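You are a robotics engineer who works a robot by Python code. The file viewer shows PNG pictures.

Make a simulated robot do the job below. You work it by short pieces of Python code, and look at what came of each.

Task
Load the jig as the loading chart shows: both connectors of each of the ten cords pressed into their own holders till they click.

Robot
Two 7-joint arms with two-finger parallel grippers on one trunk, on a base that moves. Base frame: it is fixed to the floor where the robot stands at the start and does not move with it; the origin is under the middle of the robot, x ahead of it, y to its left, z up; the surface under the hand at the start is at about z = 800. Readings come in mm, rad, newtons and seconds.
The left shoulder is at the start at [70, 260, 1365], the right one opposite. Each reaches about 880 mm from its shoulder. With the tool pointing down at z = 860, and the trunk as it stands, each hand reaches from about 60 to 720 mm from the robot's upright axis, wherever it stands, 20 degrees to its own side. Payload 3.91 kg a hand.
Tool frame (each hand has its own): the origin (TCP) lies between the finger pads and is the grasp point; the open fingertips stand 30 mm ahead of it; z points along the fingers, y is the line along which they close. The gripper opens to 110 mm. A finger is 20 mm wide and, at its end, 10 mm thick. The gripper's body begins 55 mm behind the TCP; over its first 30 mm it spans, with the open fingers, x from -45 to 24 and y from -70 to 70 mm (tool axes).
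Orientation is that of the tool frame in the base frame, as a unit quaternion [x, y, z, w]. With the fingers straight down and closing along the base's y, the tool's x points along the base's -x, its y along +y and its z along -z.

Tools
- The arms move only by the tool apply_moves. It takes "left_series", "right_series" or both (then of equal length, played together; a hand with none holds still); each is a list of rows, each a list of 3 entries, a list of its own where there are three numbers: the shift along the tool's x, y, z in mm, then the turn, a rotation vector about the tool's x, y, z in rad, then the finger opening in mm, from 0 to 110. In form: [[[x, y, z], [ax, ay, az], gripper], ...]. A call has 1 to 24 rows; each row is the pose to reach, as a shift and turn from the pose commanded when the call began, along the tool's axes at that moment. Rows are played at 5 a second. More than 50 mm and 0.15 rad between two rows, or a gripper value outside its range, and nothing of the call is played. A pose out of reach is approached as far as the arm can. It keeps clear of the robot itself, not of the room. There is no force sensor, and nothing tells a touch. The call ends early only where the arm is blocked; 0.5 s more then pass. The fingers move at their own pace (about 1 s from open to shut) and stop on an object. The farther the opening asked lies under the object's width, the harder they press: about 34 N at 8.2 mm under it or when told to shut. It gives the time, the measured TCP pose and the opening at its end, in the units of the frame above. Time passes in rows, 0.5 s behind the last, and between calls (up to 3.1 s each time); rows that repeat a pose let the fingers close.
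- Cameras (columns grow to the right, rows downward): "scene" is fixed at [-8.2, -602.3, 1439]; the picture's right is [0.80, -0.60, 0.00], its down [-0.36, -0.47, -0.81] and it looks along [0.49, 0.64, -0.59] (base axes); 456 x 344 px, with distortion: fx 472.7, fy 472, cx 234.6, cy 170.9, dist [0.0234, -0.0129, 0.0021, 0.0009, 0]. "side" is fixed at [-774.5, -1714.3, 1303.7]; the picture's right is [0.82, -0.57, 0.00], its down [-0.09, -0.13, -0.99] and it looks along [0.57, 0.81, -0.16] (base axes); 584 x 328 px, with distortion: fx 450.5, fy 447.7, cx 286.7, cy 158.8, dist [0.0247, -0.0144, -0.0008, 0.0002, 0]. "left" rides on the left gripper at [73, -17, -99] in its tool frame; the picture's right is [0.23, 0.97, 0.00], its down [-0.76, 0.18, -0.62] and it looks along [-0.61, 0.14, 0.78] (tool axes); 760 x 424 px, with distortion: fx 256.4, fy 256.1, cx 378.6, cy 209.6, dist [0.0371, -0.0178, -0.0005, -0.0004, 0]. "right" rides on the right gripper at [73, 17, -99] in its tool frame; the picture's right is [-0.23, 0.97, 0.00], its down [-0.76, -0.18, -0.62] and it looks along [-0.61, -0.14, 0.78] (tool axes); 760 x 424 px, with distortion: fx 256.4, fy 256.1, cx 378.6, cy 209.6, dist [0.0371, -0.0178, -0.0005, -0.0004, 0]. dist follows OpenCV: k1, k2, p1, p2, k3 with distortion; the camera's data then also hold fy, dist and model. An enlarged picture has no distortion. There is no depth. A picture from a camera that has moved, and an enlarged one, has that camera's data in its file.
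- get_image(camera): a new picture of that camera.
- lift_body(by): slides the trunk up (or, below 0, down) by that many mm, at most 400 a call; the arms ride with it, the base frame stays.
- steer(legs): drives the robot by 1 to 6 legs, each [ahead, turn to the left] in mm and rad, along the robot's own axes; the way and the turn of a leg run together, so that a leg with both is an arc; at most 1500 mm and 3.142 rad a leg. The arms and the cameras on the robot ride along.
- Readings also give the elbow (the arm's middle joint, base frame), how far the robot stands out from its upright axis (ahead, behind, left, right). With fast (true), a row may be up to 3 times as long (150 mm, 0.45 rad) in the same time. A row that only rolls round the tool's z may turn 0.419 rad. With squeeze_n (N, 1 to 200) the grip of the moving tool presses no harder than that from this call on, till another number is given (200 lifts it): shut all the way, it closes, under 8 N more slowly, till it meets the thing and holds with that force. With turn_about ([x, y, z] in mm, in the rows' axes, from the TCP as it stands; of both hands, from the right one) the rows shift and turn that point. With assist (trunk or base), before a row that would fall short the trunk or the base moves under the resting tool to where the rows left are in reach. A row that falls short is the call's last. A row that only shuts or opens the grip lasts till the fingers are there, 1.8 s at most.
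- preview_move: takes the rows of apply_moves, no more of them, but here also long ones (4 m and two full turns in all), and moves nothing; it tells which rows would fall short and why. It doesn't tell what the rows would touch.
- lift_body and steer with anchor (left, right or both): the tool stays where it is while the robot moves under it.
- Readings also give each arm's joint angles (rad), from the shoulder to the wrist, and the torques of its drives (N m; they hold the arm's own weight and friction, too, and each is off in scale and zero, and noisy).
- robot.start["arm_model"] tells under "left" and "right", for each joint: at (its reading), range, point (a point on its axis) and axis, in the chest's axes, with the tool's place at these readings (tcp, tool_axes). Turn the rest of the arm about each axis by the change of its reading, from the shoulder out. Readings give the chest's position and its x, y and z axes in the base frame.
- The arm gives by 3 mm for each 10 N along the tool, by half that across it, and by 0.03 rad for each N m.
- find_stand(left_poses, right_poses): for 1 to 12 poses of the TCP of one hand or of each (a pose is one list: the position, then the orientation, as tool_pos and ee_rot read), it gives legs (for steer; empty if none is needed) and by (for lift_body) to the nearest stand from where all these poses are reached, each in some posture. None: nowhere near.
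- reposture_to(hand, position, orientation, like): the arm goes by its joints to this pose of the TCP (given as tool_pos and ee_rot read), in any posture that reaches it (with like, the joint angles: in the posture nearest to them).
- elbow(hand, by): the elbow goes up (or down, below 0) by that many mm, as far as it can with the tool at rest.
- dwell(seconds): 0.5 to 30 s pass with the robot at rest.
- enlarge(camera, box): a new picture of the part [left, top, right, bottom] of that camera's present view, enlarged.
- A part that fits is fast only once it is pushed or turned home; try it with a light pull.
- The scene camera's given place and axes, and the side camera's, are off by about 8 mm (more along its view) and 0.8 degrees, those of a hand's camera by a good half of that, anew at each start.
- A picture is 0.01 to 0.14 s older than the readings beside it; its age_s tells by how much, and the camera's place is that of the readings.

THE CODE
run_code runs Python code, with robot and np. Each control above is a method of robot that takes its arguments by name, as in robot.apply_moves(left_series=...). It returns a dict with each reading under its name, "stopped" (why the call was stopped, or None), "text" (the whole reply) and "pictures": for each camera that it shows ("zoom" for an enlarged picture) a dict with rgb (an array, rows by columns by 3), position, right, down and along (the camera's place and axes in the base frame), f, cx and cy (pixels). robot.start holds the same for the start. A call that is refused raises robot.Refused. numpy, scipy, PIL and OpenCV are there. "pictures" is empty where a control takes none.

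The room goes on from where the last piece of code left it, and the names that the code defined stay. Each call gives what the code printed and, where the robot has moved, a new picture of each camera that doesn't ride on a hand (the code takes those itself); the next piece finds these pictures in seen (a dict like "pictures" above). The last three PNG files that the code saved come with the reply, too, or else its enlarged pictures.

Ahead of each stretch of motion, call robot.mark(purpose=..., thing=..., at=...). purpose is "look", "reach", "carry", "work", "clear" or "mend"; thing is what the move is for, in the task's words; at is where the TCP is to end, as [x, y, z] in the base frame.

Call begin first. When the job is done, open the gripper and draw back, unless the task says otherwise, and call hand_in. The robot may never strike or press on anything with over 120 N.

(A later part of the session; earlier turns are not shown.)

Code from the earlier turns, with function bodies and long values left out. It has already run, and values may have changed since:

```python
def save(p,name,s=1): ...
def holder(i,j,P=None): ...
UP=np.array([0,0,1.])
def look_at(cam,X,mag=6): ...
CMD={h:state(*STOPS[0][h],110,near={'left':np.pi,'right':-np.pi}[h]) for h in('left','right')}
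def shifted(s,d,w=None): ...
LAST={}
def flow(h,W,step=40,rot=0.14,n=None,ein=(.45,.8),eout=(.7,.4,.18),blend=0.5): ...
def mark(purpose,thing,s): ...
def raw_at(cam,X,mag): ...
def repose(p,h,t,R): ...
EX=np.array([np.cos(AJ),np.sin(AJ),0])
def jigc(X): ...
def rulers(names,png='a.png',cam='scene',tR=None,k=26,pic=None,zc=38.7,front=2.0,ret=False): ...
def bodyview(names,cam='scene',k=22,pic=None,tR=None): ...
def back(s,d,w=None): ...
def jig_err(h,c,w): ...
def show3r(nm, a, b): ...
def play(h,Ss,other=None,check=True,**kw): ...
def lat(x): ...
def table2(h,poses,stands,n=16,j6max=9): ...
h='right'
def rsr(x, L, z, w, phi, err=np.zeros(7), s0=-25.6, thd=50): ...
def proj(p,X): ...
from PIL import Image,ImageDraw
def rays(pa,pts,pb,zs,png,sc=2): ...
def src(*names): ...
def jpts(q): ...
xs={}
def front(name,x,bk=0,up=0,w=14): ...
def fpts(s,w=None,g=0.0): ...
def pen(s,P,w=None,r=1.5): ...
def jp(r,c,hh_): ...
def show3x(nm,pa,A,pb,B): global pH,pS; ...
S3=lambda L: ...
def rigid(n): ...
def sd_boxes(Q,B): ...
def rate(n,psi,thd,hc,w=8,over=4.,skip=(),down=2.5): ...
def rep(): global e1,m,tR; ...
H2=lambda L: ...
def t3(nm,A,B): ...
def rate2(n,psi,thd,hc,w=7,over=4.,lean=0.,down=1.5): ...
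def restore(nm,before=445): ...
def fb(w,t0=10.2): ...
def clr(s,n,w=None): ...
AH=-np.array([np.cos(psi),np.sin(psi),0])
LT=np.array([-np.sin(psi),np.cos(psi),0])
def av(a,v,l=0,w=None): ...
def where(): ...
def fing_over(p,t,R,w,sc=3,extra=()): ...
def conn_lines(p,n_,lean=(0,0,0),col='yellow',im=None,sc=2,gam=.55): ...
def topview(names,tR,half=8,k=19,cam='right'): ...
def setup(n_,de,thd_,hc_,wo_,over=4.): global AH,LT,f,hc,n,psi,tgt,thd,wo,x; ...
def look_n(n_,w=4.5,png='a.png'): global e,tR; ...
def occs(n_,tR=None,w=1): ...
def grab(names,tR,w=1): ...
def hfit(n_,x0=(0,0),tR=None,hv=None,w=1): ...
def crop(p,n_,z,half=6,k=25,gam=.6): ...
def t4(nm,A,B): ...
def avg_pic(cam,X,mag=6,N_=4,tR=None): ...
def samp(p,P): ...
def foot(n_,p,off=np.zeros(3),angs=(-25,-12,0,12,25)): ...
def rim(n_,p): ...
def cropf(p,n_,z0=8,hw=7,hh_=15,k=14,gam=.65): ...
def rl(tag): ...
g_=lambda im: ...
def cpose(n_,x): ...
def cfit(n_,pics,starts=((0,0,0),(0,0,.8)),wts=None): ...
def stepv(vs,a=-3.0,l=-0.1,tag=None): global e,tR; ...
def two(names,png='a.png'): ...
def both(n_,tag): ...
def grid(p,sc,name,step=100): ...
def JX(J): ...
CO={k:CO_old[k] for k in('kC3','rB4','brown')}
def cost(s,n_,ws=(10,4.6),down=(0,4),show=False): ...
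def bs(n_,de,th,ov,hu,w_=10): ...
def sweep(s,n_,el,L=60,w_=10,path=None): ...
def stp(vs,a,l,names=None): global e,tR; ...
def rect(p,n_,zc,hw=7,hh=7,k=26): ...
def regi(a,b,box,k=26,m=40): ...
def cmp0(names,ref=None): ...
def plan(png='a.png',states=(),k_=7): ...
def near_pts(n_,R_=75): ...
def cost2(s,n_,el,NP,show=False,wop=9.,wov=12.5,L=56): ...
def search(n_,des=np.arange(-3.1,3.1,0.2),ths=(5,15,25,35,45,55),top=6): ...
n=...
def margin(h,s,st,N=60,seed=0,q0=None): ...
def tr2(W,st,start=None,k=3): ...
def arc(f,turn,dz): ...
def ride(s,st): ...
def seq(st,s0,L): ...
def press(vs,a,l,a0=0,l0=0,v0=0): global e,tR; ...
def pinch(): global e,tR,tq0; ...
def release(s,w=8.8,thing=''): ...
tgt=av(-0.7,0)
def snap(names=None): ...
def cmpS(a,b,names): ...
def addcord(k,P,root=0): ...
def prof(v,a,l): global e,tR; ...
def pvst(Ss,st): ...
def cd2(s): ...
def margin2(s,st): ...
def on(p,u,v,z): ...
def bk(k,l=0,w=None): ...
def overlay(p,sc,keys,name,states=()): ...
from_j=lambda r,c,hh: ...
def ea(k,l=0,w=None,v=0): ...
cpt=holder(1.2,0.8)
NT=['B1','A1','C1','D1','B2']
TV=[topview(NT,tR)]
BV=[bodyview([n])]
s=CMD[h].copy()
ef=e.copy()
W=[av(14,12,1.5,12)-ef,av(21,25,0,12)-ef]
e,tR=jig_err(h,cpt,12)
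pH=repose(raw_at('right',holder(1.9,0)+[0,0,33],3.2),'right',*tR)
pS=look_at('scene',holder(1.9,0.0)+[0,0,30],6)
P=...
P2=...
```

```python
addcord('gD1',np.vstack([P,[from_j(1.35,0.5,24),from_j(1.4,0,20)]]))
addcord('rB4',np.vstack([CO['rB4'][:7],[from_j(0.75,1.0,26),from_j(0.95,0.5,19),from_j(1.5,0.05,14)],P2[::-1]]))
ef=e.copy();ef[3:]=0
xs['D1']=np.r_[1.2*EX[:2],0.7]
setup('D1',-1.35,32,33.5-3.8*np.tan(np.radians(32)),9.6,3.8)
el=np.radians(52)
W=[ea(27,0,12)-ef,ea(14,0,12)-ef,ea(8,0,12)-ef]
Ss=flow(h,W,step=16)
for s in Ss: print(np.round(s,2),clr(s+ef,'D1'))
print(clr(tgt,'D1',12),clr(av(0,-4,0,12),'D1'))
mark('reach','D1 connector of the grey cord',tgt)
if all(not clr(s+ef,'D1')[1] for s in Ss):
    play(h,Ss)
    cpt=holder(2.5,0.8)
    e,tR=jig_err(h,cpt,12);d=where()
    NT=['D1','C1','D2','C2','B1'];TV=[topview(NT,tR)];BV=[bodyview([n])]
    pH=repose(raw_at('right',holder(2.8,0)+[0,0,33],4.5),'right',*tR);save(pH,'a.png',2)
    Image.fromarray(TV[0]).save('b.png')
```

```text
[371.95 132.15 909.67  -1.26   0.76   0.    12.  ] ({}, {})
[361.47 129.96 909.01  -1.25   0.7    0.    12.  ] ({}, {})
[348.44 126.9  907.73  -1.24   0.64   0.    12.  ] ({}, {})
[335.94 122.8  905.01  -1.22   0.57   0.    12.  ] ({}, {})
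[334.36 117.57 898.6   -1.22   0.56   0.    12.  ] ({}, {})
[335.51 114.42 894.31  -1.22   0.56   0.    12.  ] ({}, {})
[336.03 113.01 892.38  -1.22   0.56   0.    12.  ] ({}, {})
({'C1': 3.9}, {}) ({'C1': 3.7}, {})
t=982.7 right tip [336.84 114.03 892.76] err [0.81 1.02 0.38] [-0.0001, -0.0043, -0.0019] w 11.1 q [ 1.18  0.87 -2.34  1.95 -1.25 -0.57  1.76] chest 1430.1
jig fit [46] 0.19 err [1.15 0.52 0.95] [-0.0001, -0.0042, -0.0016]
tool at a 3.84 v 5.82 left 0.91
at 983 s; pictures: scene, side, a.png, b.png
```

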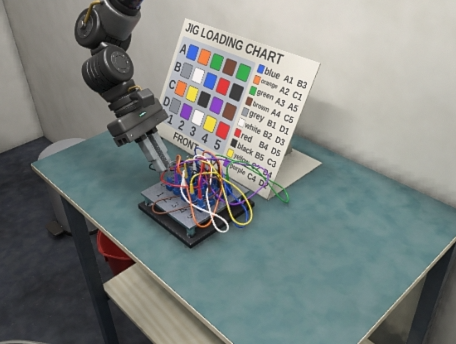

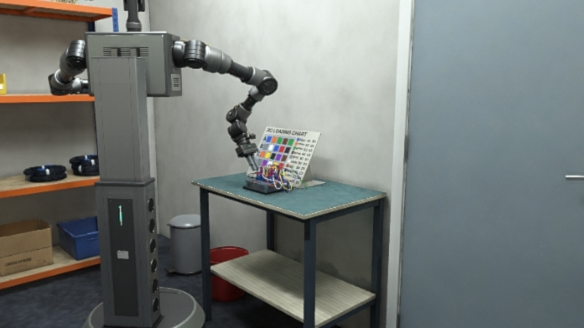

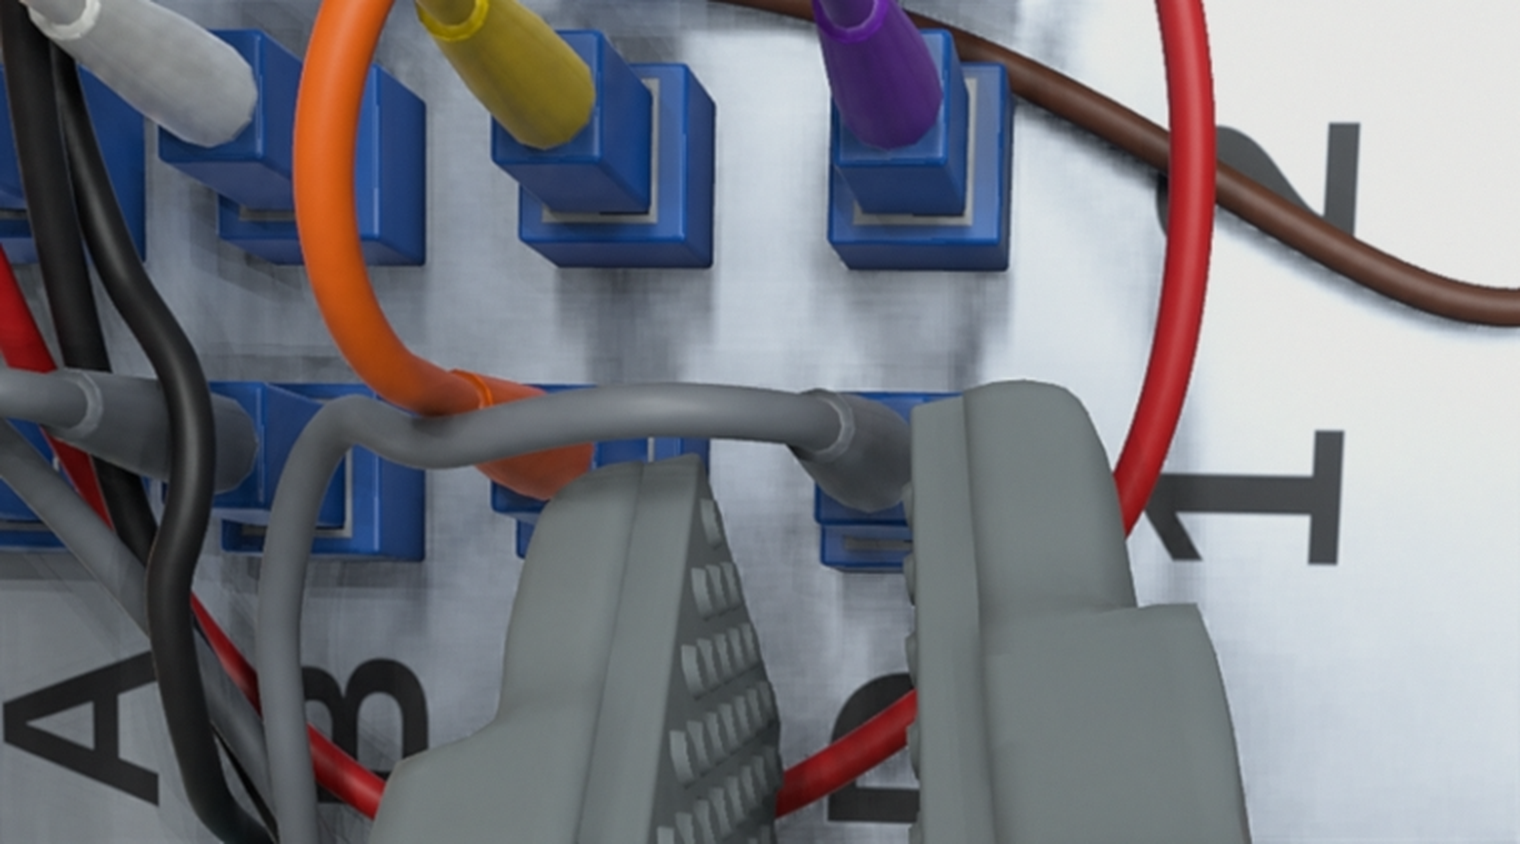

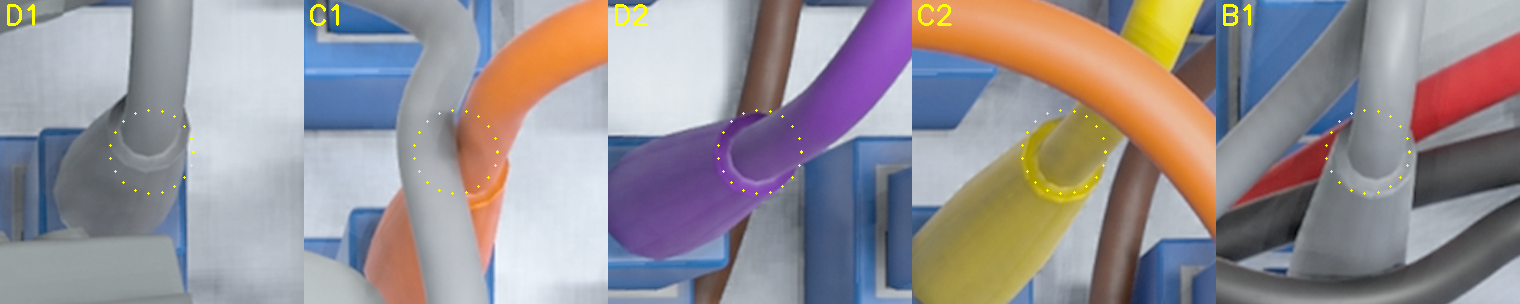

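```python
ef=e.copy();ef[3:]=0
play(h,[ea(4,0,12)-ef,ea(1.2,0,12)-ef,ea(0,0,12)-ef],check=False)
e,tR=jig_err(h,cpt,12);d=where()
assert abs(d@AH)<1.5 and abs(d@LT)<1.5
ef=e.copy();ef[3:]=0
mark('work','D1 connector of the grey cord',av(0,-3,0))
play(h,[av(0,0,0,0)-ef],check=False,squeeze_n=200)
e,tR=jig_err(h,cpt,5);d=where();tq0=np.array(LAST[h+'_joint torques'])
TV.append(topview(NT,tR));BV.append(bodyview([n]))
d=press([-2.5,-5,-7.5],0,-0.6)
```

```text
t=983.5 right tip [337.68 110.33 887.98] err [1.19 1.24 1.42] [0.0004, -0.0045, -0.0008] w 11.1 q [ 1.17  0.87 -2.34  1.94 -1.23 -0.58  1.75] chest 1430.1
jig fit [47] 0.2 err [0.14 0.61 1.57] [0.0003, -0.0049, -0.0013]
tool at a 0.43 v 0.61 left -0.93
t=984.2 right tip [337.49 109.44 886.69] err [-0.02  0.45  0.75] [-0.0004, -0.0063, -0.0051] w 3.6 q [ 1.16  0.87 -2.34  1.94 -1.23 -0.58  1.74] chest 1430.1
jig fit [45] 0.2 err [-0.64  0.42  1.22] [-0.0006, -0.0065, -0.004]
tool at a 0.09 v -0.35 left -0.80
t=985.0 right tip [335.99 109.06 885.96] err [-0.96  0.27  7.52] [0.0013, 0.0114, -0.0023] w 3.6 q [ 1.16  0.86 -2.34  1.92 -1.24 -0.57  1.75] chest 1430.0
jig fit [44] 0.17 err [-0.66  0.93  7.94] [0.0013, 0.0101, -0.0014]
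tool at a 0.58 v -1.12 left -1.23
cmd -7.5 tool -1.12 lag 6.38 F [ -1.4   0.6 -21. ]
at 985 s; pictures: scene, side, a.png, b.png
```

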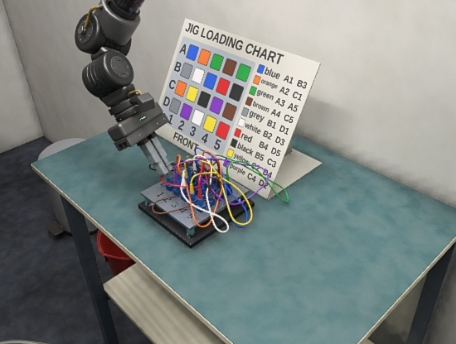

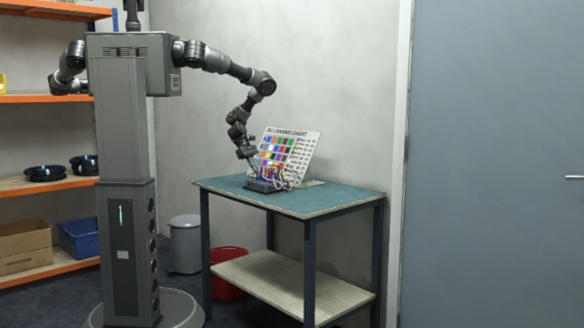

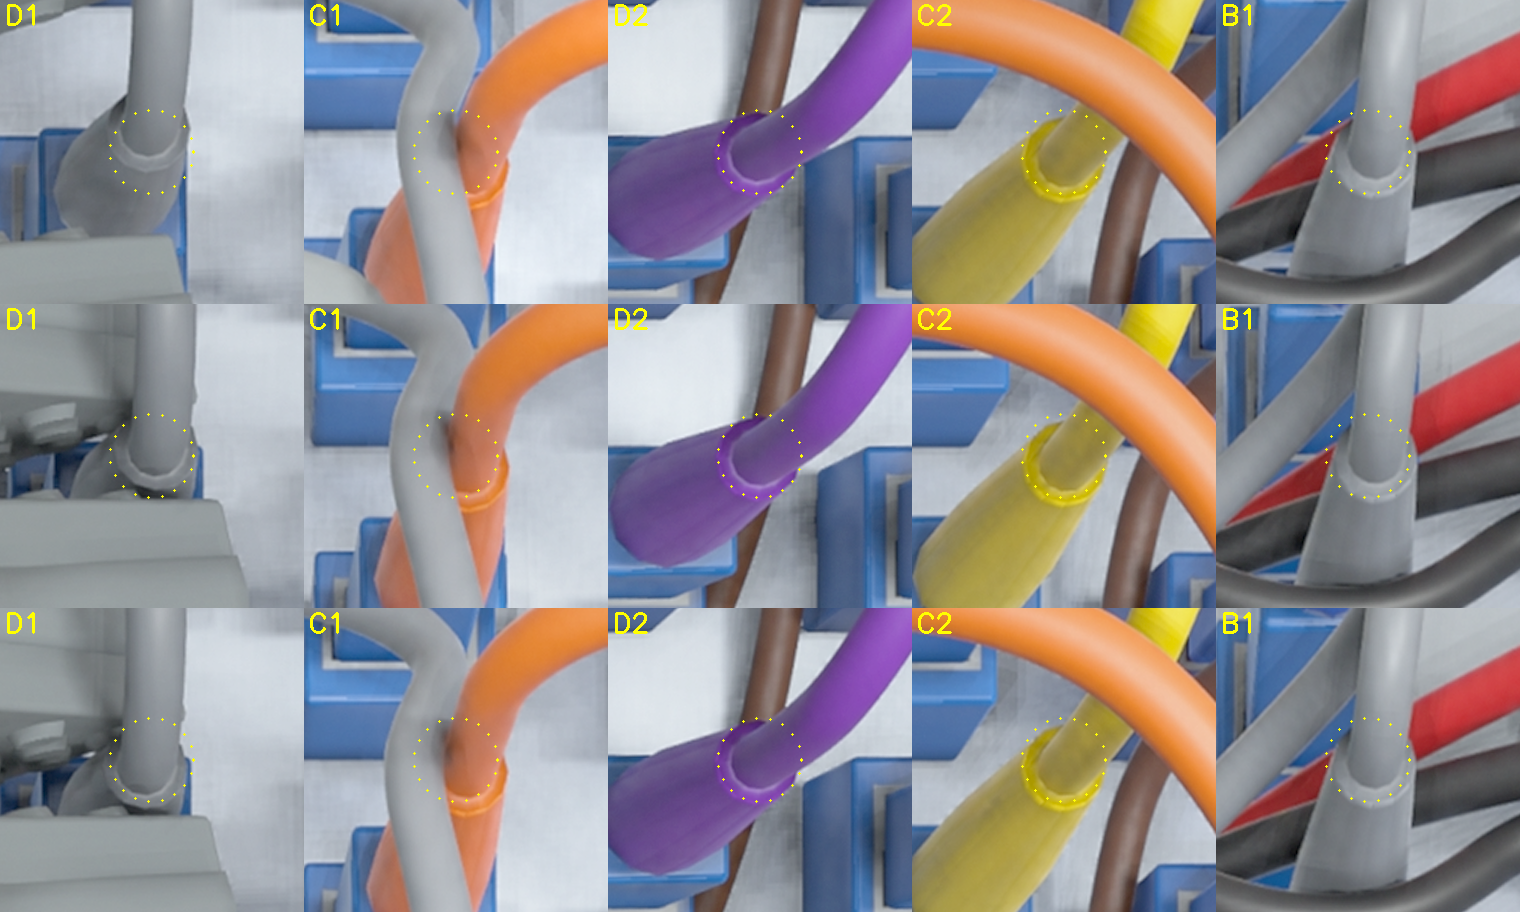

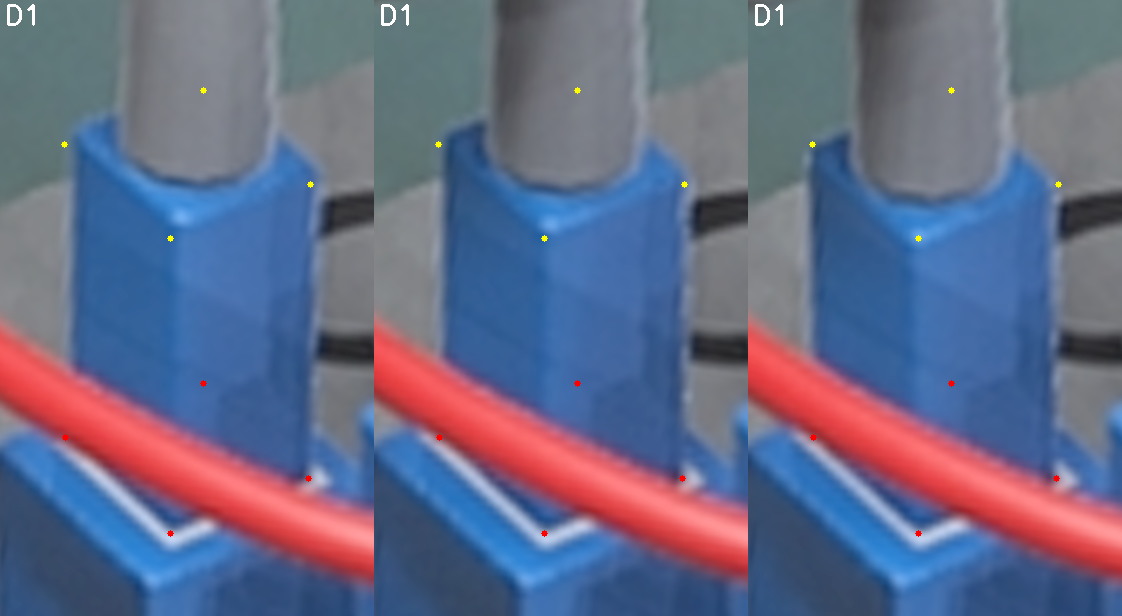

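```python
d=press([-9.5,-11,-12],-0.5,-0.5,a0=0,l0=-0.6,v0=-7.5)
```

```text
t=986.1 right tip [336.54 110.19 883.99] err [-0.68  1.83 10.04] [0.0034, 0.015, -0.0025] w 4.1 q [ 1.14  0.86 -2.31  1.91 -1.26 -0.58  1.74] chest 1428.8
jig fit [44] 0.12 err [-0.67  1.29  9.96] [0.0029, 0.0146, -0.0025]
tool at a 0.42 v -3.61 left -1.02
cmd -12.0 tool -3.61 lag 8.39 F [ -1.    0.4 -26.3]
at 986 s; pictures: scene, side, a.png, b.png
```

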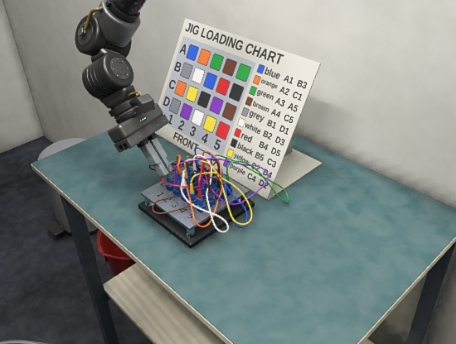

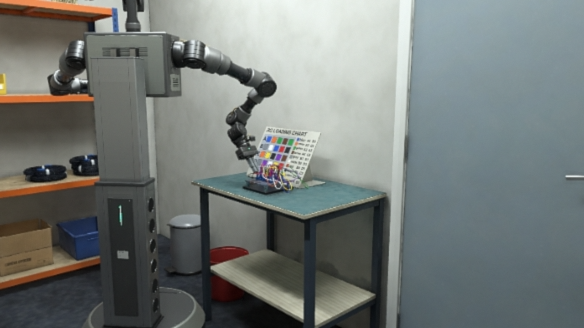

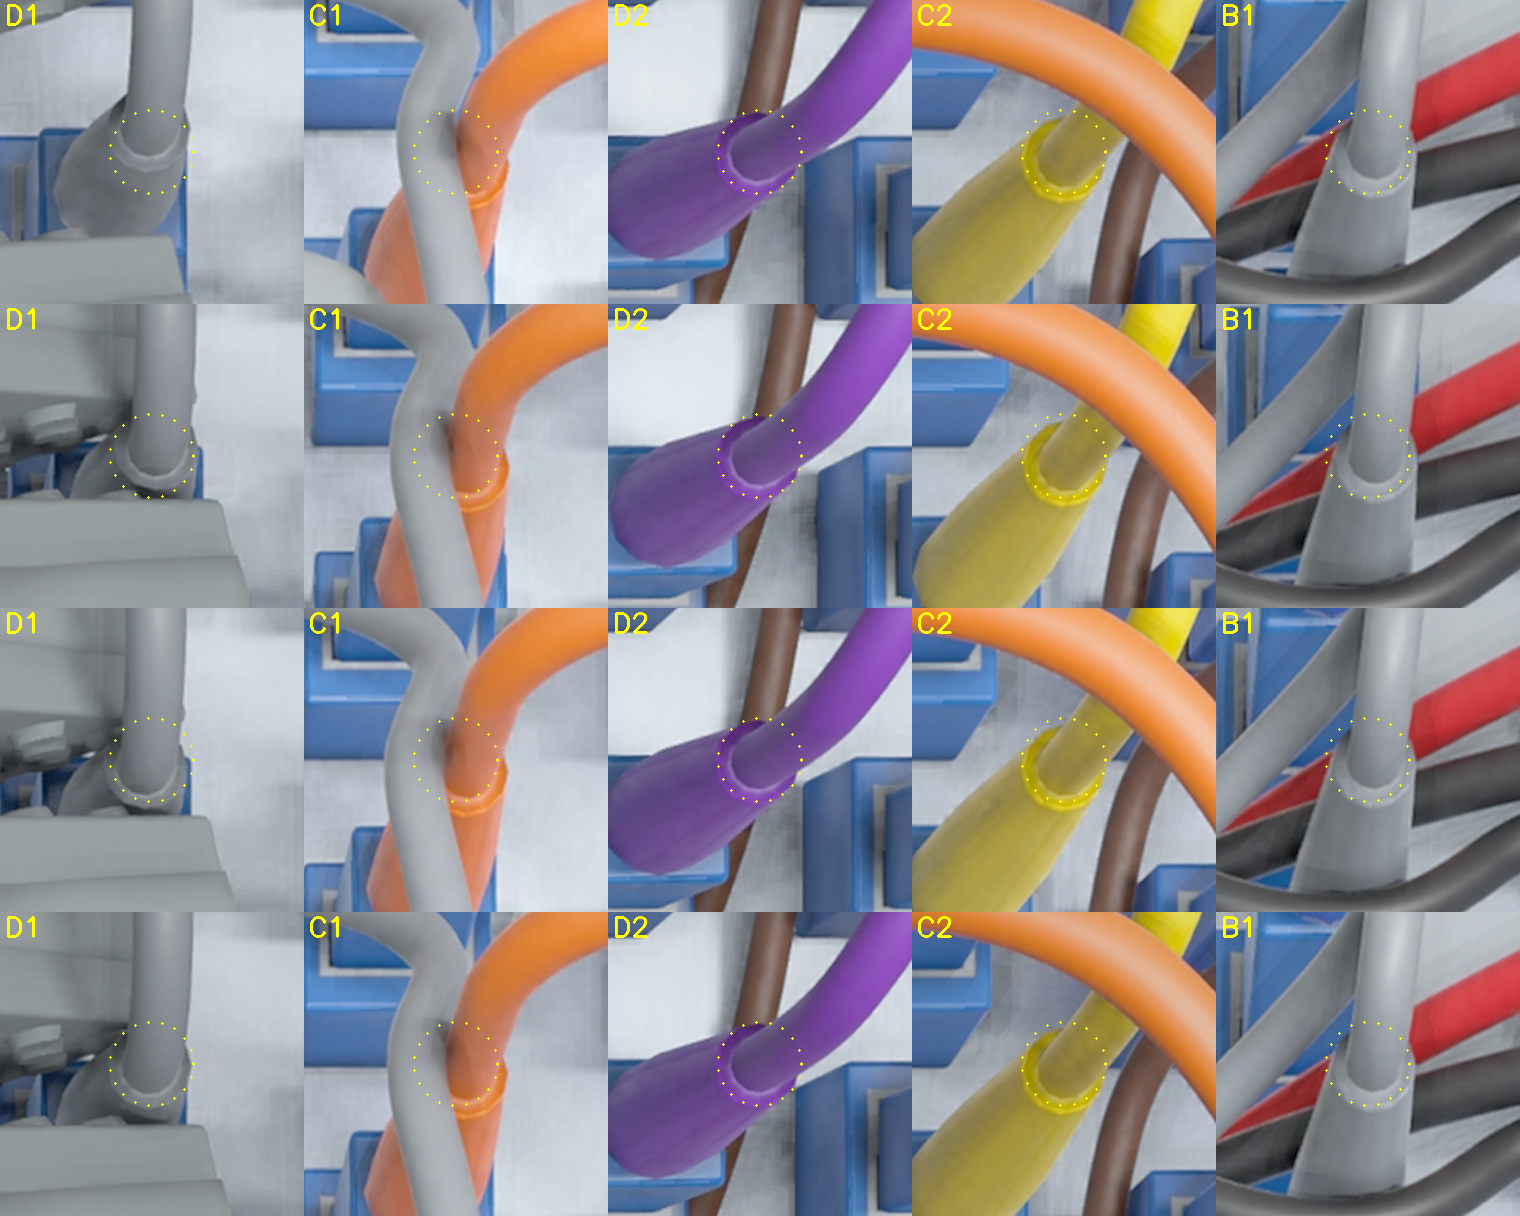

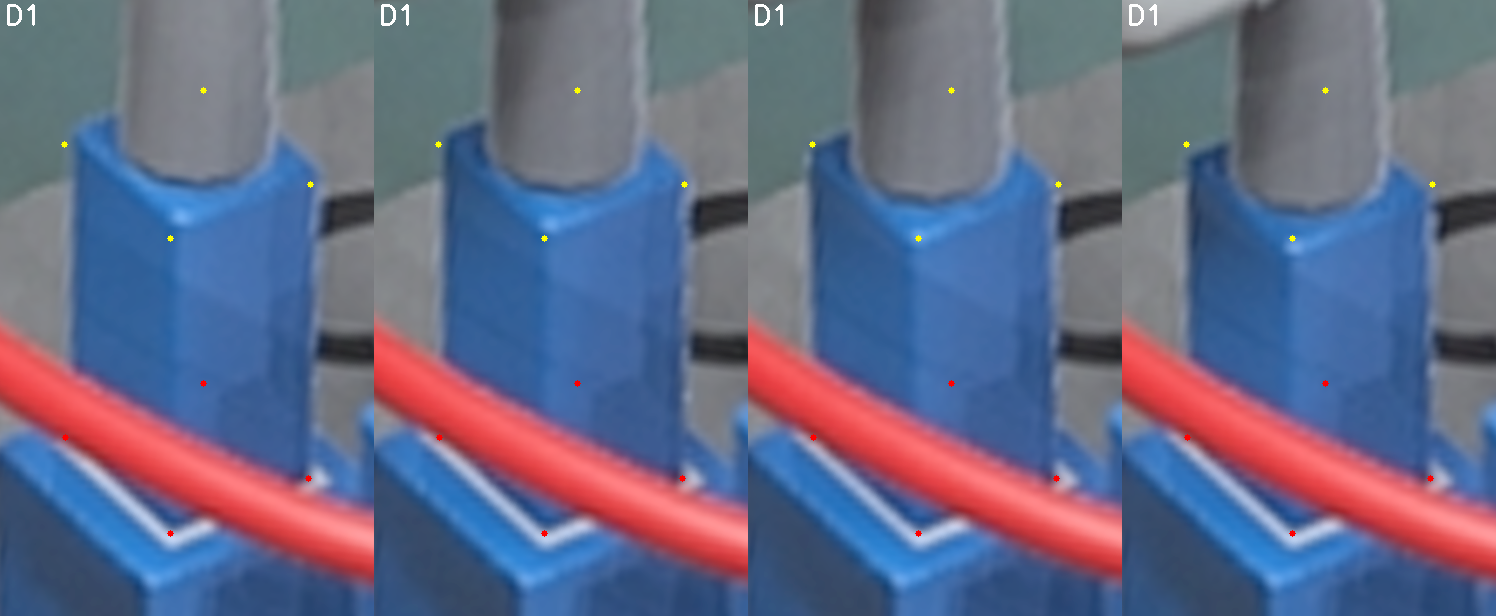

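```python
d=press([-9,-6,-3.8],0.5,-0.7,a0=-0.5,l0=-0.5,v0=-12)
s=CMD[h].copy();mark('clear','D1 connector of the grey cord',ea(45))
release(s,10)
BV.append(bodyview([n]))
if LAST[h+'_gripper_width']>8:
    s1=shifted(s,0,10);u=np.cos(el)*AH+np.sin(el)*UP
    play(h,flow(h,[shifted(s1,12*u),shifted(s1,48*u)],step=16),squeeze_n=200)
e,tR=jig_err(h,cpt,10);d=where()
BV.append(bodyview([n]));Image.fromarray(np.vstack([np.hstack(BV[-4:]),bodyview(['B1','C1','C2','D2'])])).save('b.png')
pH=repose(raw_at('right',holder(1.5,1.5)+[0,0,33],2.2),'right',*tR);save(pH,'a.png',2)
```

```text
t=987.0 right tip [336.68 109.89 883.99] err [-0.01  0.66  1.84] [0.0005, 0.0017, -0.0024] w 4.1 q [ 1.14  0.87 -2.31  1.93 -1.25 -0.59  1.74] chest 1428.3
jig fit [45] 0.13 err [-0.02  0.05  1.75] [0.0004, 0.0011, -0.0022]
tool at a 0.03 v -3.62 left -1.04
cmd -3.8 tool -3.62 lag 0.18 F [-2.2  1.5 -3.5]
t=987.9 right tip [336.1  109.74 883.62] err [-0.58  0.51  1.48] [-0.0003, 0.0012, -0.0063] w 5.1 q [ 1.14  0.87 -2.31  1.92 -1.25 -0.58  1.74] chest 1428.5
t=989.1 right tip [336.46 110.06 882.3 ] err [-0.22  0.83  0.16] [-0.0005, -0.0031, -0.0058] w 9.5 q [ 1.14  0.87 -2.31  1.92 -1.25 -0.58  1.74] chest 1428.5
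t=990.7 right tip [325.26 138.27 921.31] err [-1.27  1.29  1.34] [-0.0013, -0.0036, -0.0049] w 9.5 q [ 1.22  0.83 -2.28  2.06 -1.39 -0.52  1.91] chest 1428.5
jig fit [62] 0.23 err [-1.66  0.98  1.21] [-0.001, -0.005, -0.0043]
tool at a 31.02 v 33.66 left -2.26
at 991 s; pictures: scene, side, b.png, a.png
```

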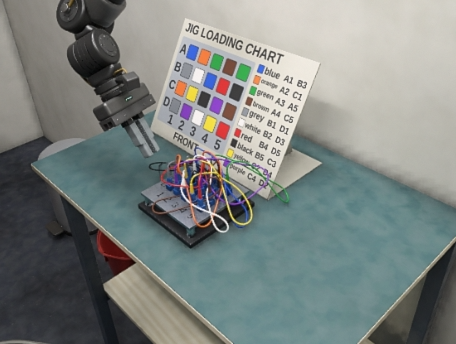

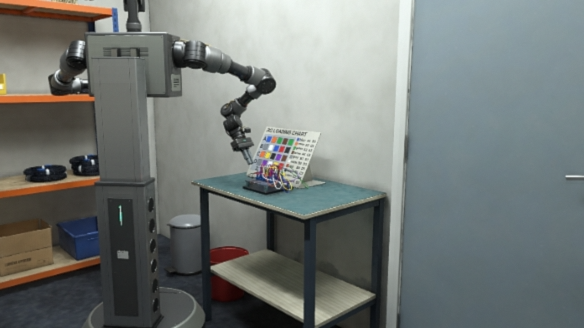

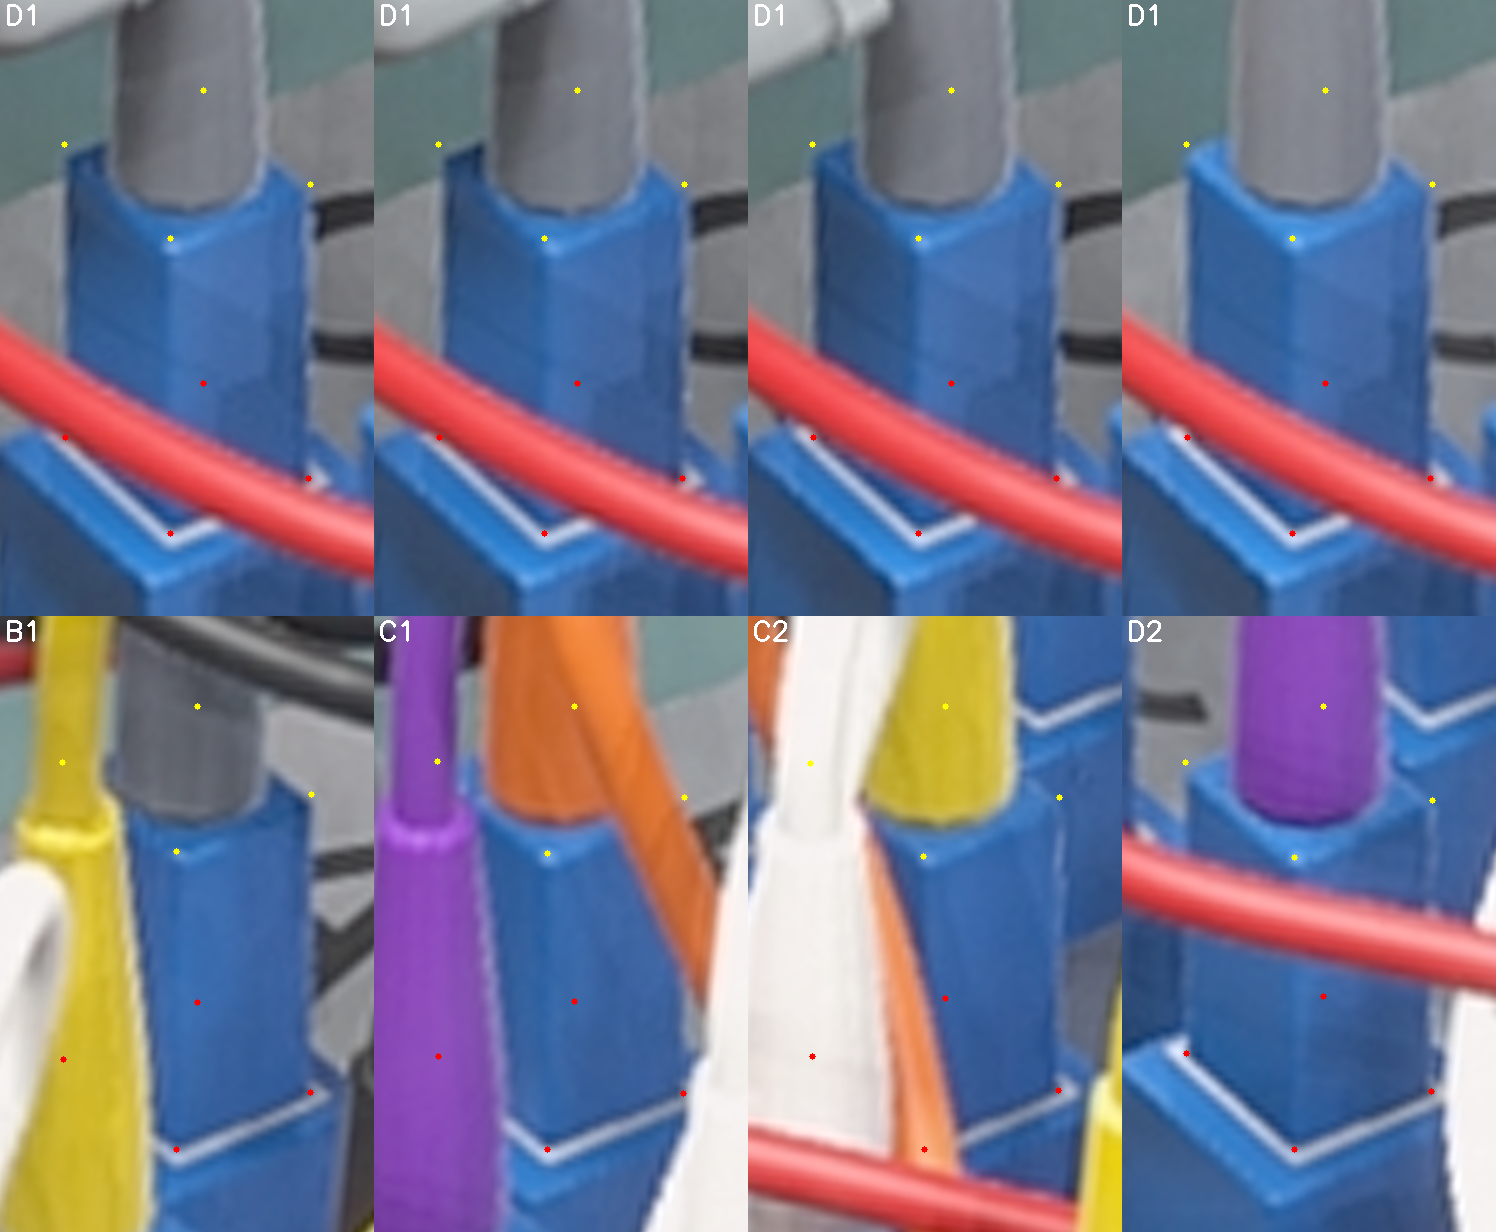

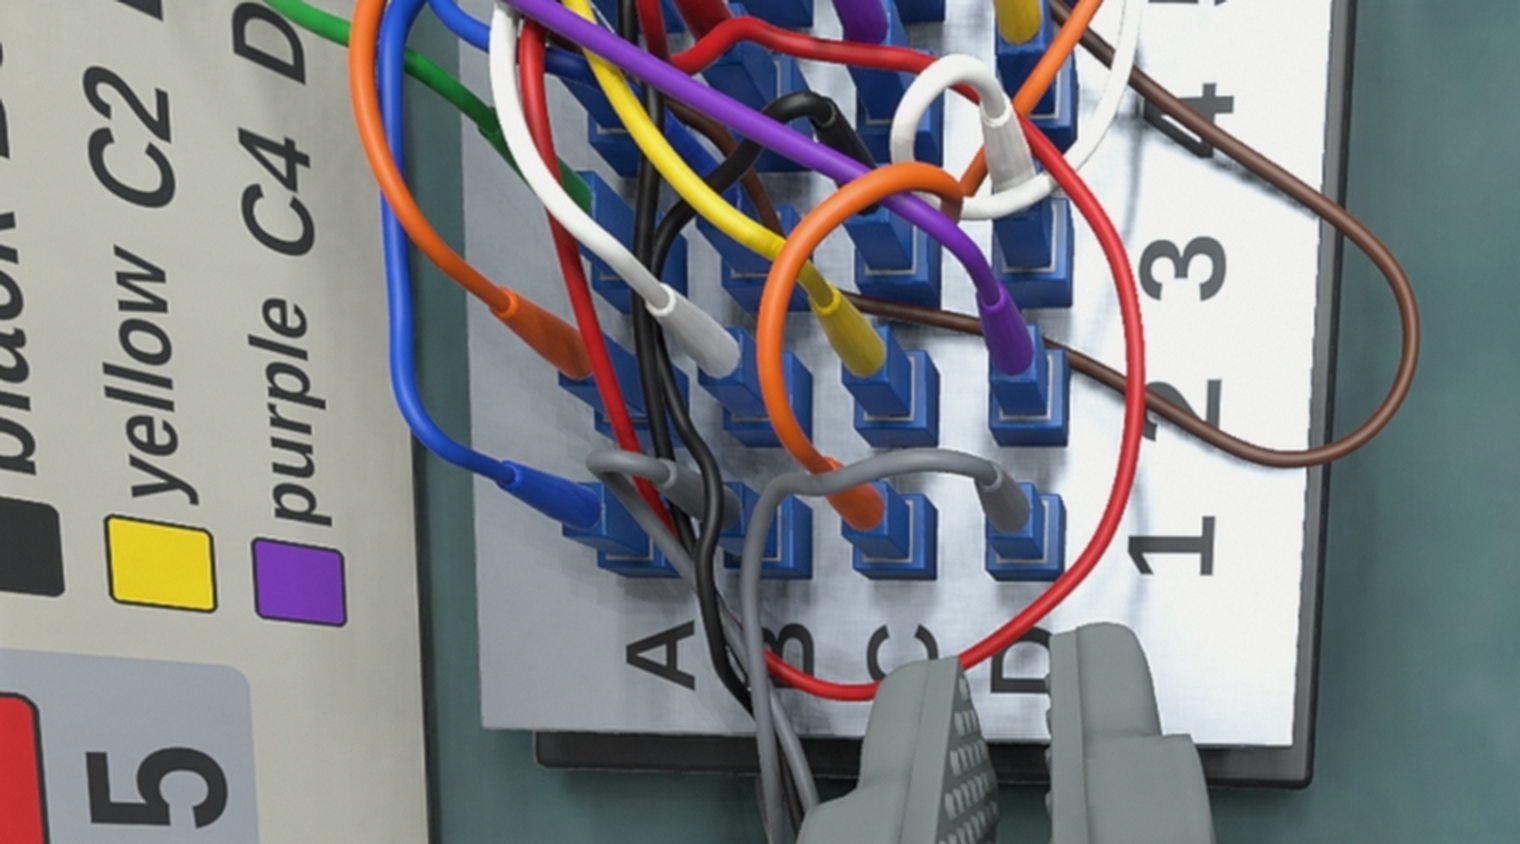

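```python
pH=repose(raw_at('right',holder(0,2.2)+[0,0,42],4),'right',*tR)
pS=look_at('scene',holder(0,2.2)+[0,0,40],7)
ks=['GA3','bA1','oA2','rB4','wB2','bB3','kB5','brown','yC2','pD2','pD2b']
overlay(pH,2,ks,'a.png');overlay(pS,3,ks,'b.png')
for k in ['GA3','bA1','oA2','wB2','bB3','brown','pD2','pD2b']: print(k,np.round(jigc(CO[k]),2).tolist())
for f_ in ['chartd','cd2','hand_dense']: src(f_)
```

```text
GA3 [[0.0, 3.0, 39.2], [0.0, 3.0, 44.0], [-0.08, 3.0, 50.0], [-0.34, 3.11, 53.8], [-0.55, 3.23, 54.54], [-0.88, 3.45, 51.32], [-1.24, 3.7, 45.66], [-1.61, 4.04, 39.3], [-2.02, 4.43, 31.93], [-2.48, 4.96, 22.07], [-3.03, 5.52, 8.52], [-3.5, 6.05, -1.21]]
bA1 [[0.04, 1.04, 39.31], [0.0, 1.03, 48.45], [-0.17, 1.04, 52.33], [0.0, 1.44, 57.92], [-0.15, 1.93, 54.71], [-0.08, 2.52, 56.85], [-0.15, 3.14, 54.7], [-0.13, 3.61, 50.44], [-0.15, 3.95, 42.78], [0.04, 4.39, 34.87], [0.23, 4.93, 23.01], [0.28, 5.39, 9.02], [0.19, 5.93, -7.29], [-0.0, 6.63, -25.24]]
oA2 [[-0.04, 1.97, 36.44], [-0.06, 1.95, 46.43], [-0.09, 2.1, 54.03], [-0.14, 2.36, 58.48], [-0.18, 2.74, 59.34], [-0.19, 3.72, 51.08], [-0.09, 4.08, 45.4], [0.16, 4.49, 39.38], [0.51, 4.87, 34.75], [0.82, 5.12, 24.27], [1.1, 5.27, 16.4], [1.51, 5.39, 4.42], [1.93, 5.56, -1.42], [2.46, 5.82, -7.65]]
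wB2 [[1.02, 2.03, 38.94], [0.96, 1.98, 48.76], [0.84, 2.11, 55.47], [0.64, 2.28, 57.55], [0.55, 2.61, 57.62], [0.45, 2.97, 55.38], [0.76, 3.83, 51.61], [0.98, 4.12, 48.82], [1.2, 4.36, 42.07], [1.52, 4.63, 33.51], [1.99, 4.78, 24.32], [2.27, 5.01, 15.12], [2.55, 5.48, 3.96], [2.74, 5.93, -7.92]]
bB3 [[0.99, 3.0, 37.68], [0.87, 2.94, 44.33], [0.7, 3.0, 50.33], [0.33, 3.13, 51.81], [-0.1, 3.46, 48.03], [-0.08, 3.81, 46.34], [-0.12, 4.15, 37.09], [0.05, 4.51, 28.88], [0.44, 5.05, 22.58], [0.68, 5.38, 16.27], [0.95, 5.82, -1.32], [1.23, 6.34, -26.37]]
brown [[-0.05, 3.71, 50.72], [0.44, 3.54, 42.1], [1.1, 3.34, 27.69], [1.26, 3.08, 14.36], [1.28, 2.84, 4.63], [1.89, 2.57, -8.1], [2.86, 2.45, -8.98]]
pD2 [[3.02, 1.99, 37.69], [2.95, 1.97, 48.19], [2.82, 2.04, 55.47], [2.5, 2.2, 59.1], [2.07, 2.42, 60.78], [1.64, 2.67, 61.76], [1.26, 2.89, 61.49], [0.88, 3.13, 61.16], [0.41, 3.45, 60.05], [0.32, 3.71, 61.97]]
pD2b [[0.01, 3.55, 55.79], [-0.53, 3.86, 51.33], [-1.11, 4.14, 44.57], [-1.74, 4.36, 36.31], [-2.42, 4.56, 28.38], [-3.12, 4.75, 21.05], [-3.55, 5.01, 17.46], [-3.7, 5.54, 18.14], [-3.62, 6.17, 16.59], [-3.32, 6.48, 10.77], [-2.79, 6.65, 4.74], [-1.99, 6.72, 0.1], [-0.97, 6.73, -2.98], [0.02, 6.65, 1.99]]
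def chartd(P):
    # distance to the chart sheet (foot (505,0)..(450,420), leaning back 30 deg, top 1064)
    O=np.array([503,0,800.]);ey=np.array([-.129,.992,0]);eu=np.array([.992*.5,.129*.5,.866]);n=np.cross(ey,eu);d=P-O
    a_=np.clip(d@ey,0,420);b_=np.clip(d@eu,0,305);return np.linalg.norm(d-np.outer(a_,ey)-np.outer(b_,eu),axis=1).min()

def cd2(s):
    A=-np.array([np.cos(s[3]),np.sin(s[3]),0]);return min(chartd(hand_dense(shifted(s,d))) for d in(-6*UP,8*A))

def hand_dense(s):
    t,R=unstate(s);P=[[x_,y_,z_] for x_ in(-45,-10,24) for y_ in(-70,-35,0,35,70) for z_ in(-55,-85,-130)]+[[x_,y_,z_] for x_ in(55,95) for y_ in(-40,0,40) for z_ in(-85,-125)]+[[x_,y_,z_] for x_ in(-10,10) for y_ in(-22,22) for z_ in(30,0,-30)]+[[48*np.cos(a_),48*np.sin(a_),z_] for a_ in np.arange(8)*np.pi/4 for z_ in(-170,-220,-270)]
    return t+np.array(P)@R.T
at 991 s; pictures: a.png, b.png
```

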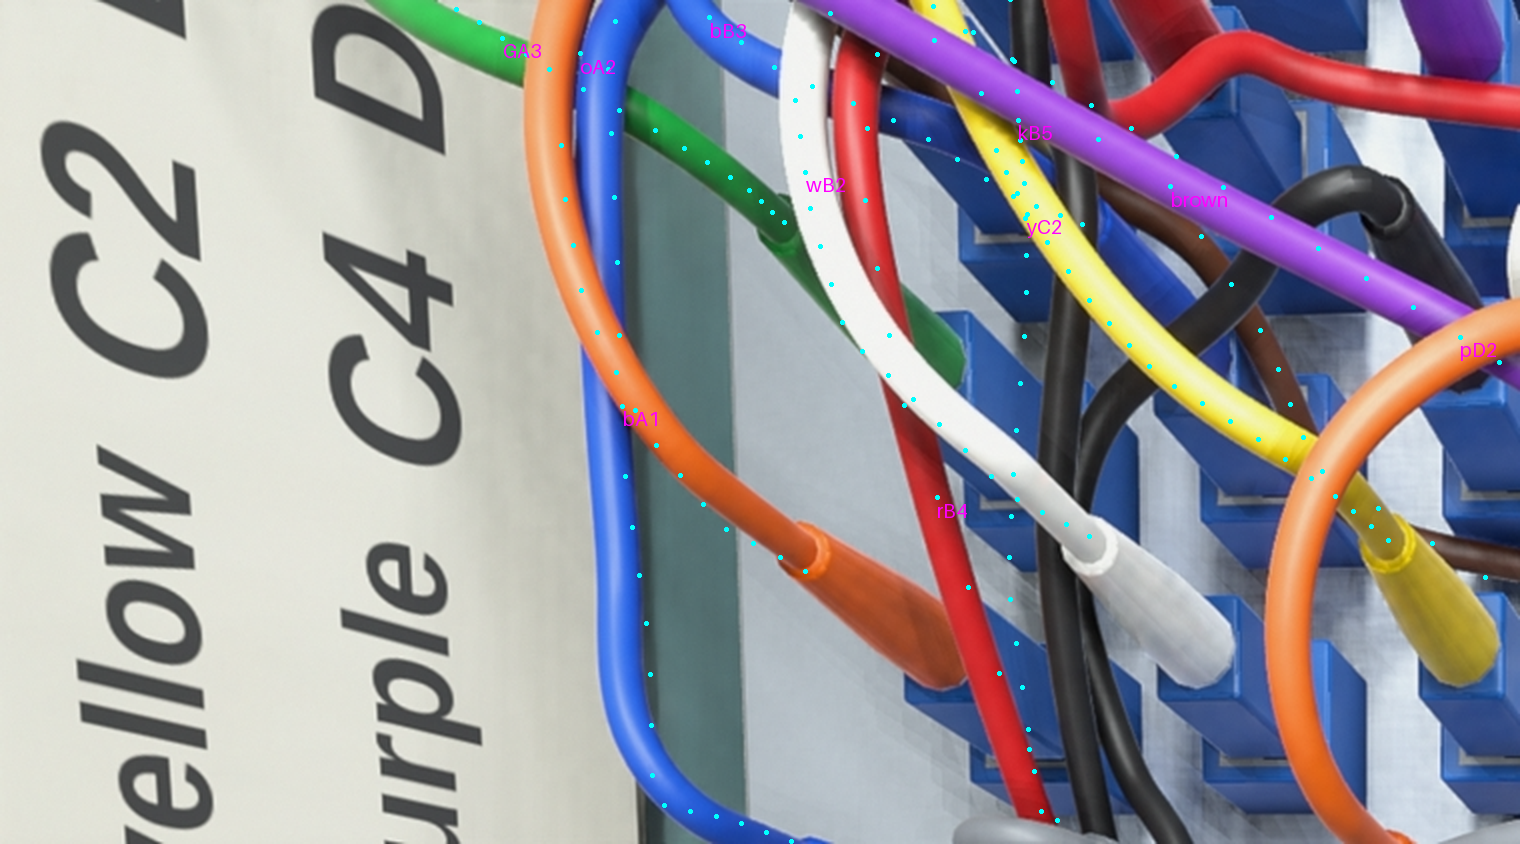

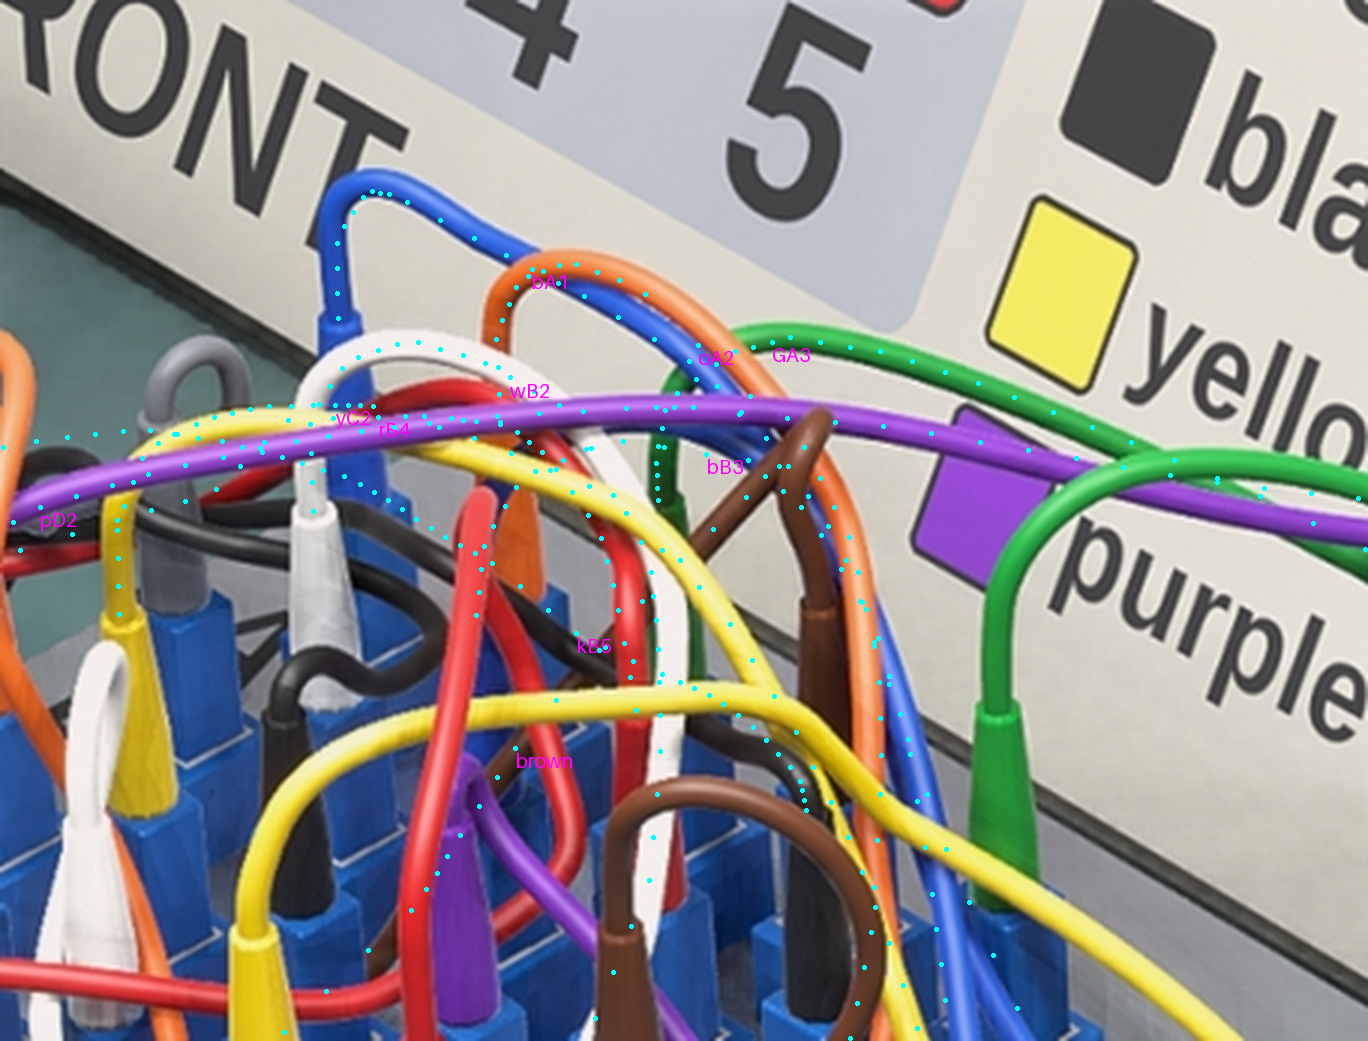

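```python
t_,R_=tR
def drawtool(cam,mag,name,sc):
    p=look_at(cam,t_-110*R_[:,2],mag);im=Image.fromarray(p['rgb']).resize((int(p['rgb'].shape[1]*sc),int(p['rgb'].shape[0]*sc)),Image.LANCZOS);d=ImageDraw.Draw(im)
    for x_ in (-80,-60,-40,0,40):
        U=proj(p,t_+np.array([[x_,0,z_] for z_ in(-50,-260)])@R_.T)*sc;d.line([tuple(u) for u in U],fill='yellow',width=1);d.text(tuple(U[0]),str(x_),fill='red',font_size=18)
    for z_ in (-55,-85,-110,-140,-170,-200,-230,-260):
        U=proj(p,t_+np.array([[x_,0,z_] for x_ in(-80,40)])@R_.T)*sc;d.line([tuple(u) for u in U],fill='cyan',width=1);d.text(tuple(U[0]),str(z_),fill='red',font_size=18)
    im.save(name);v=R_.T@(p['position']-t_);print(cam,v/np.linalg.norm(v))
drawtool('side',3.6,'a.png',2.4);drawtool('scene',2.0,'b.png',2.6)
```

```text
side [0.62 0.76 0.2 ]
scene [ 0.8   0.59 -0.11]
at 991 s; pictures: a.png, b.png
```

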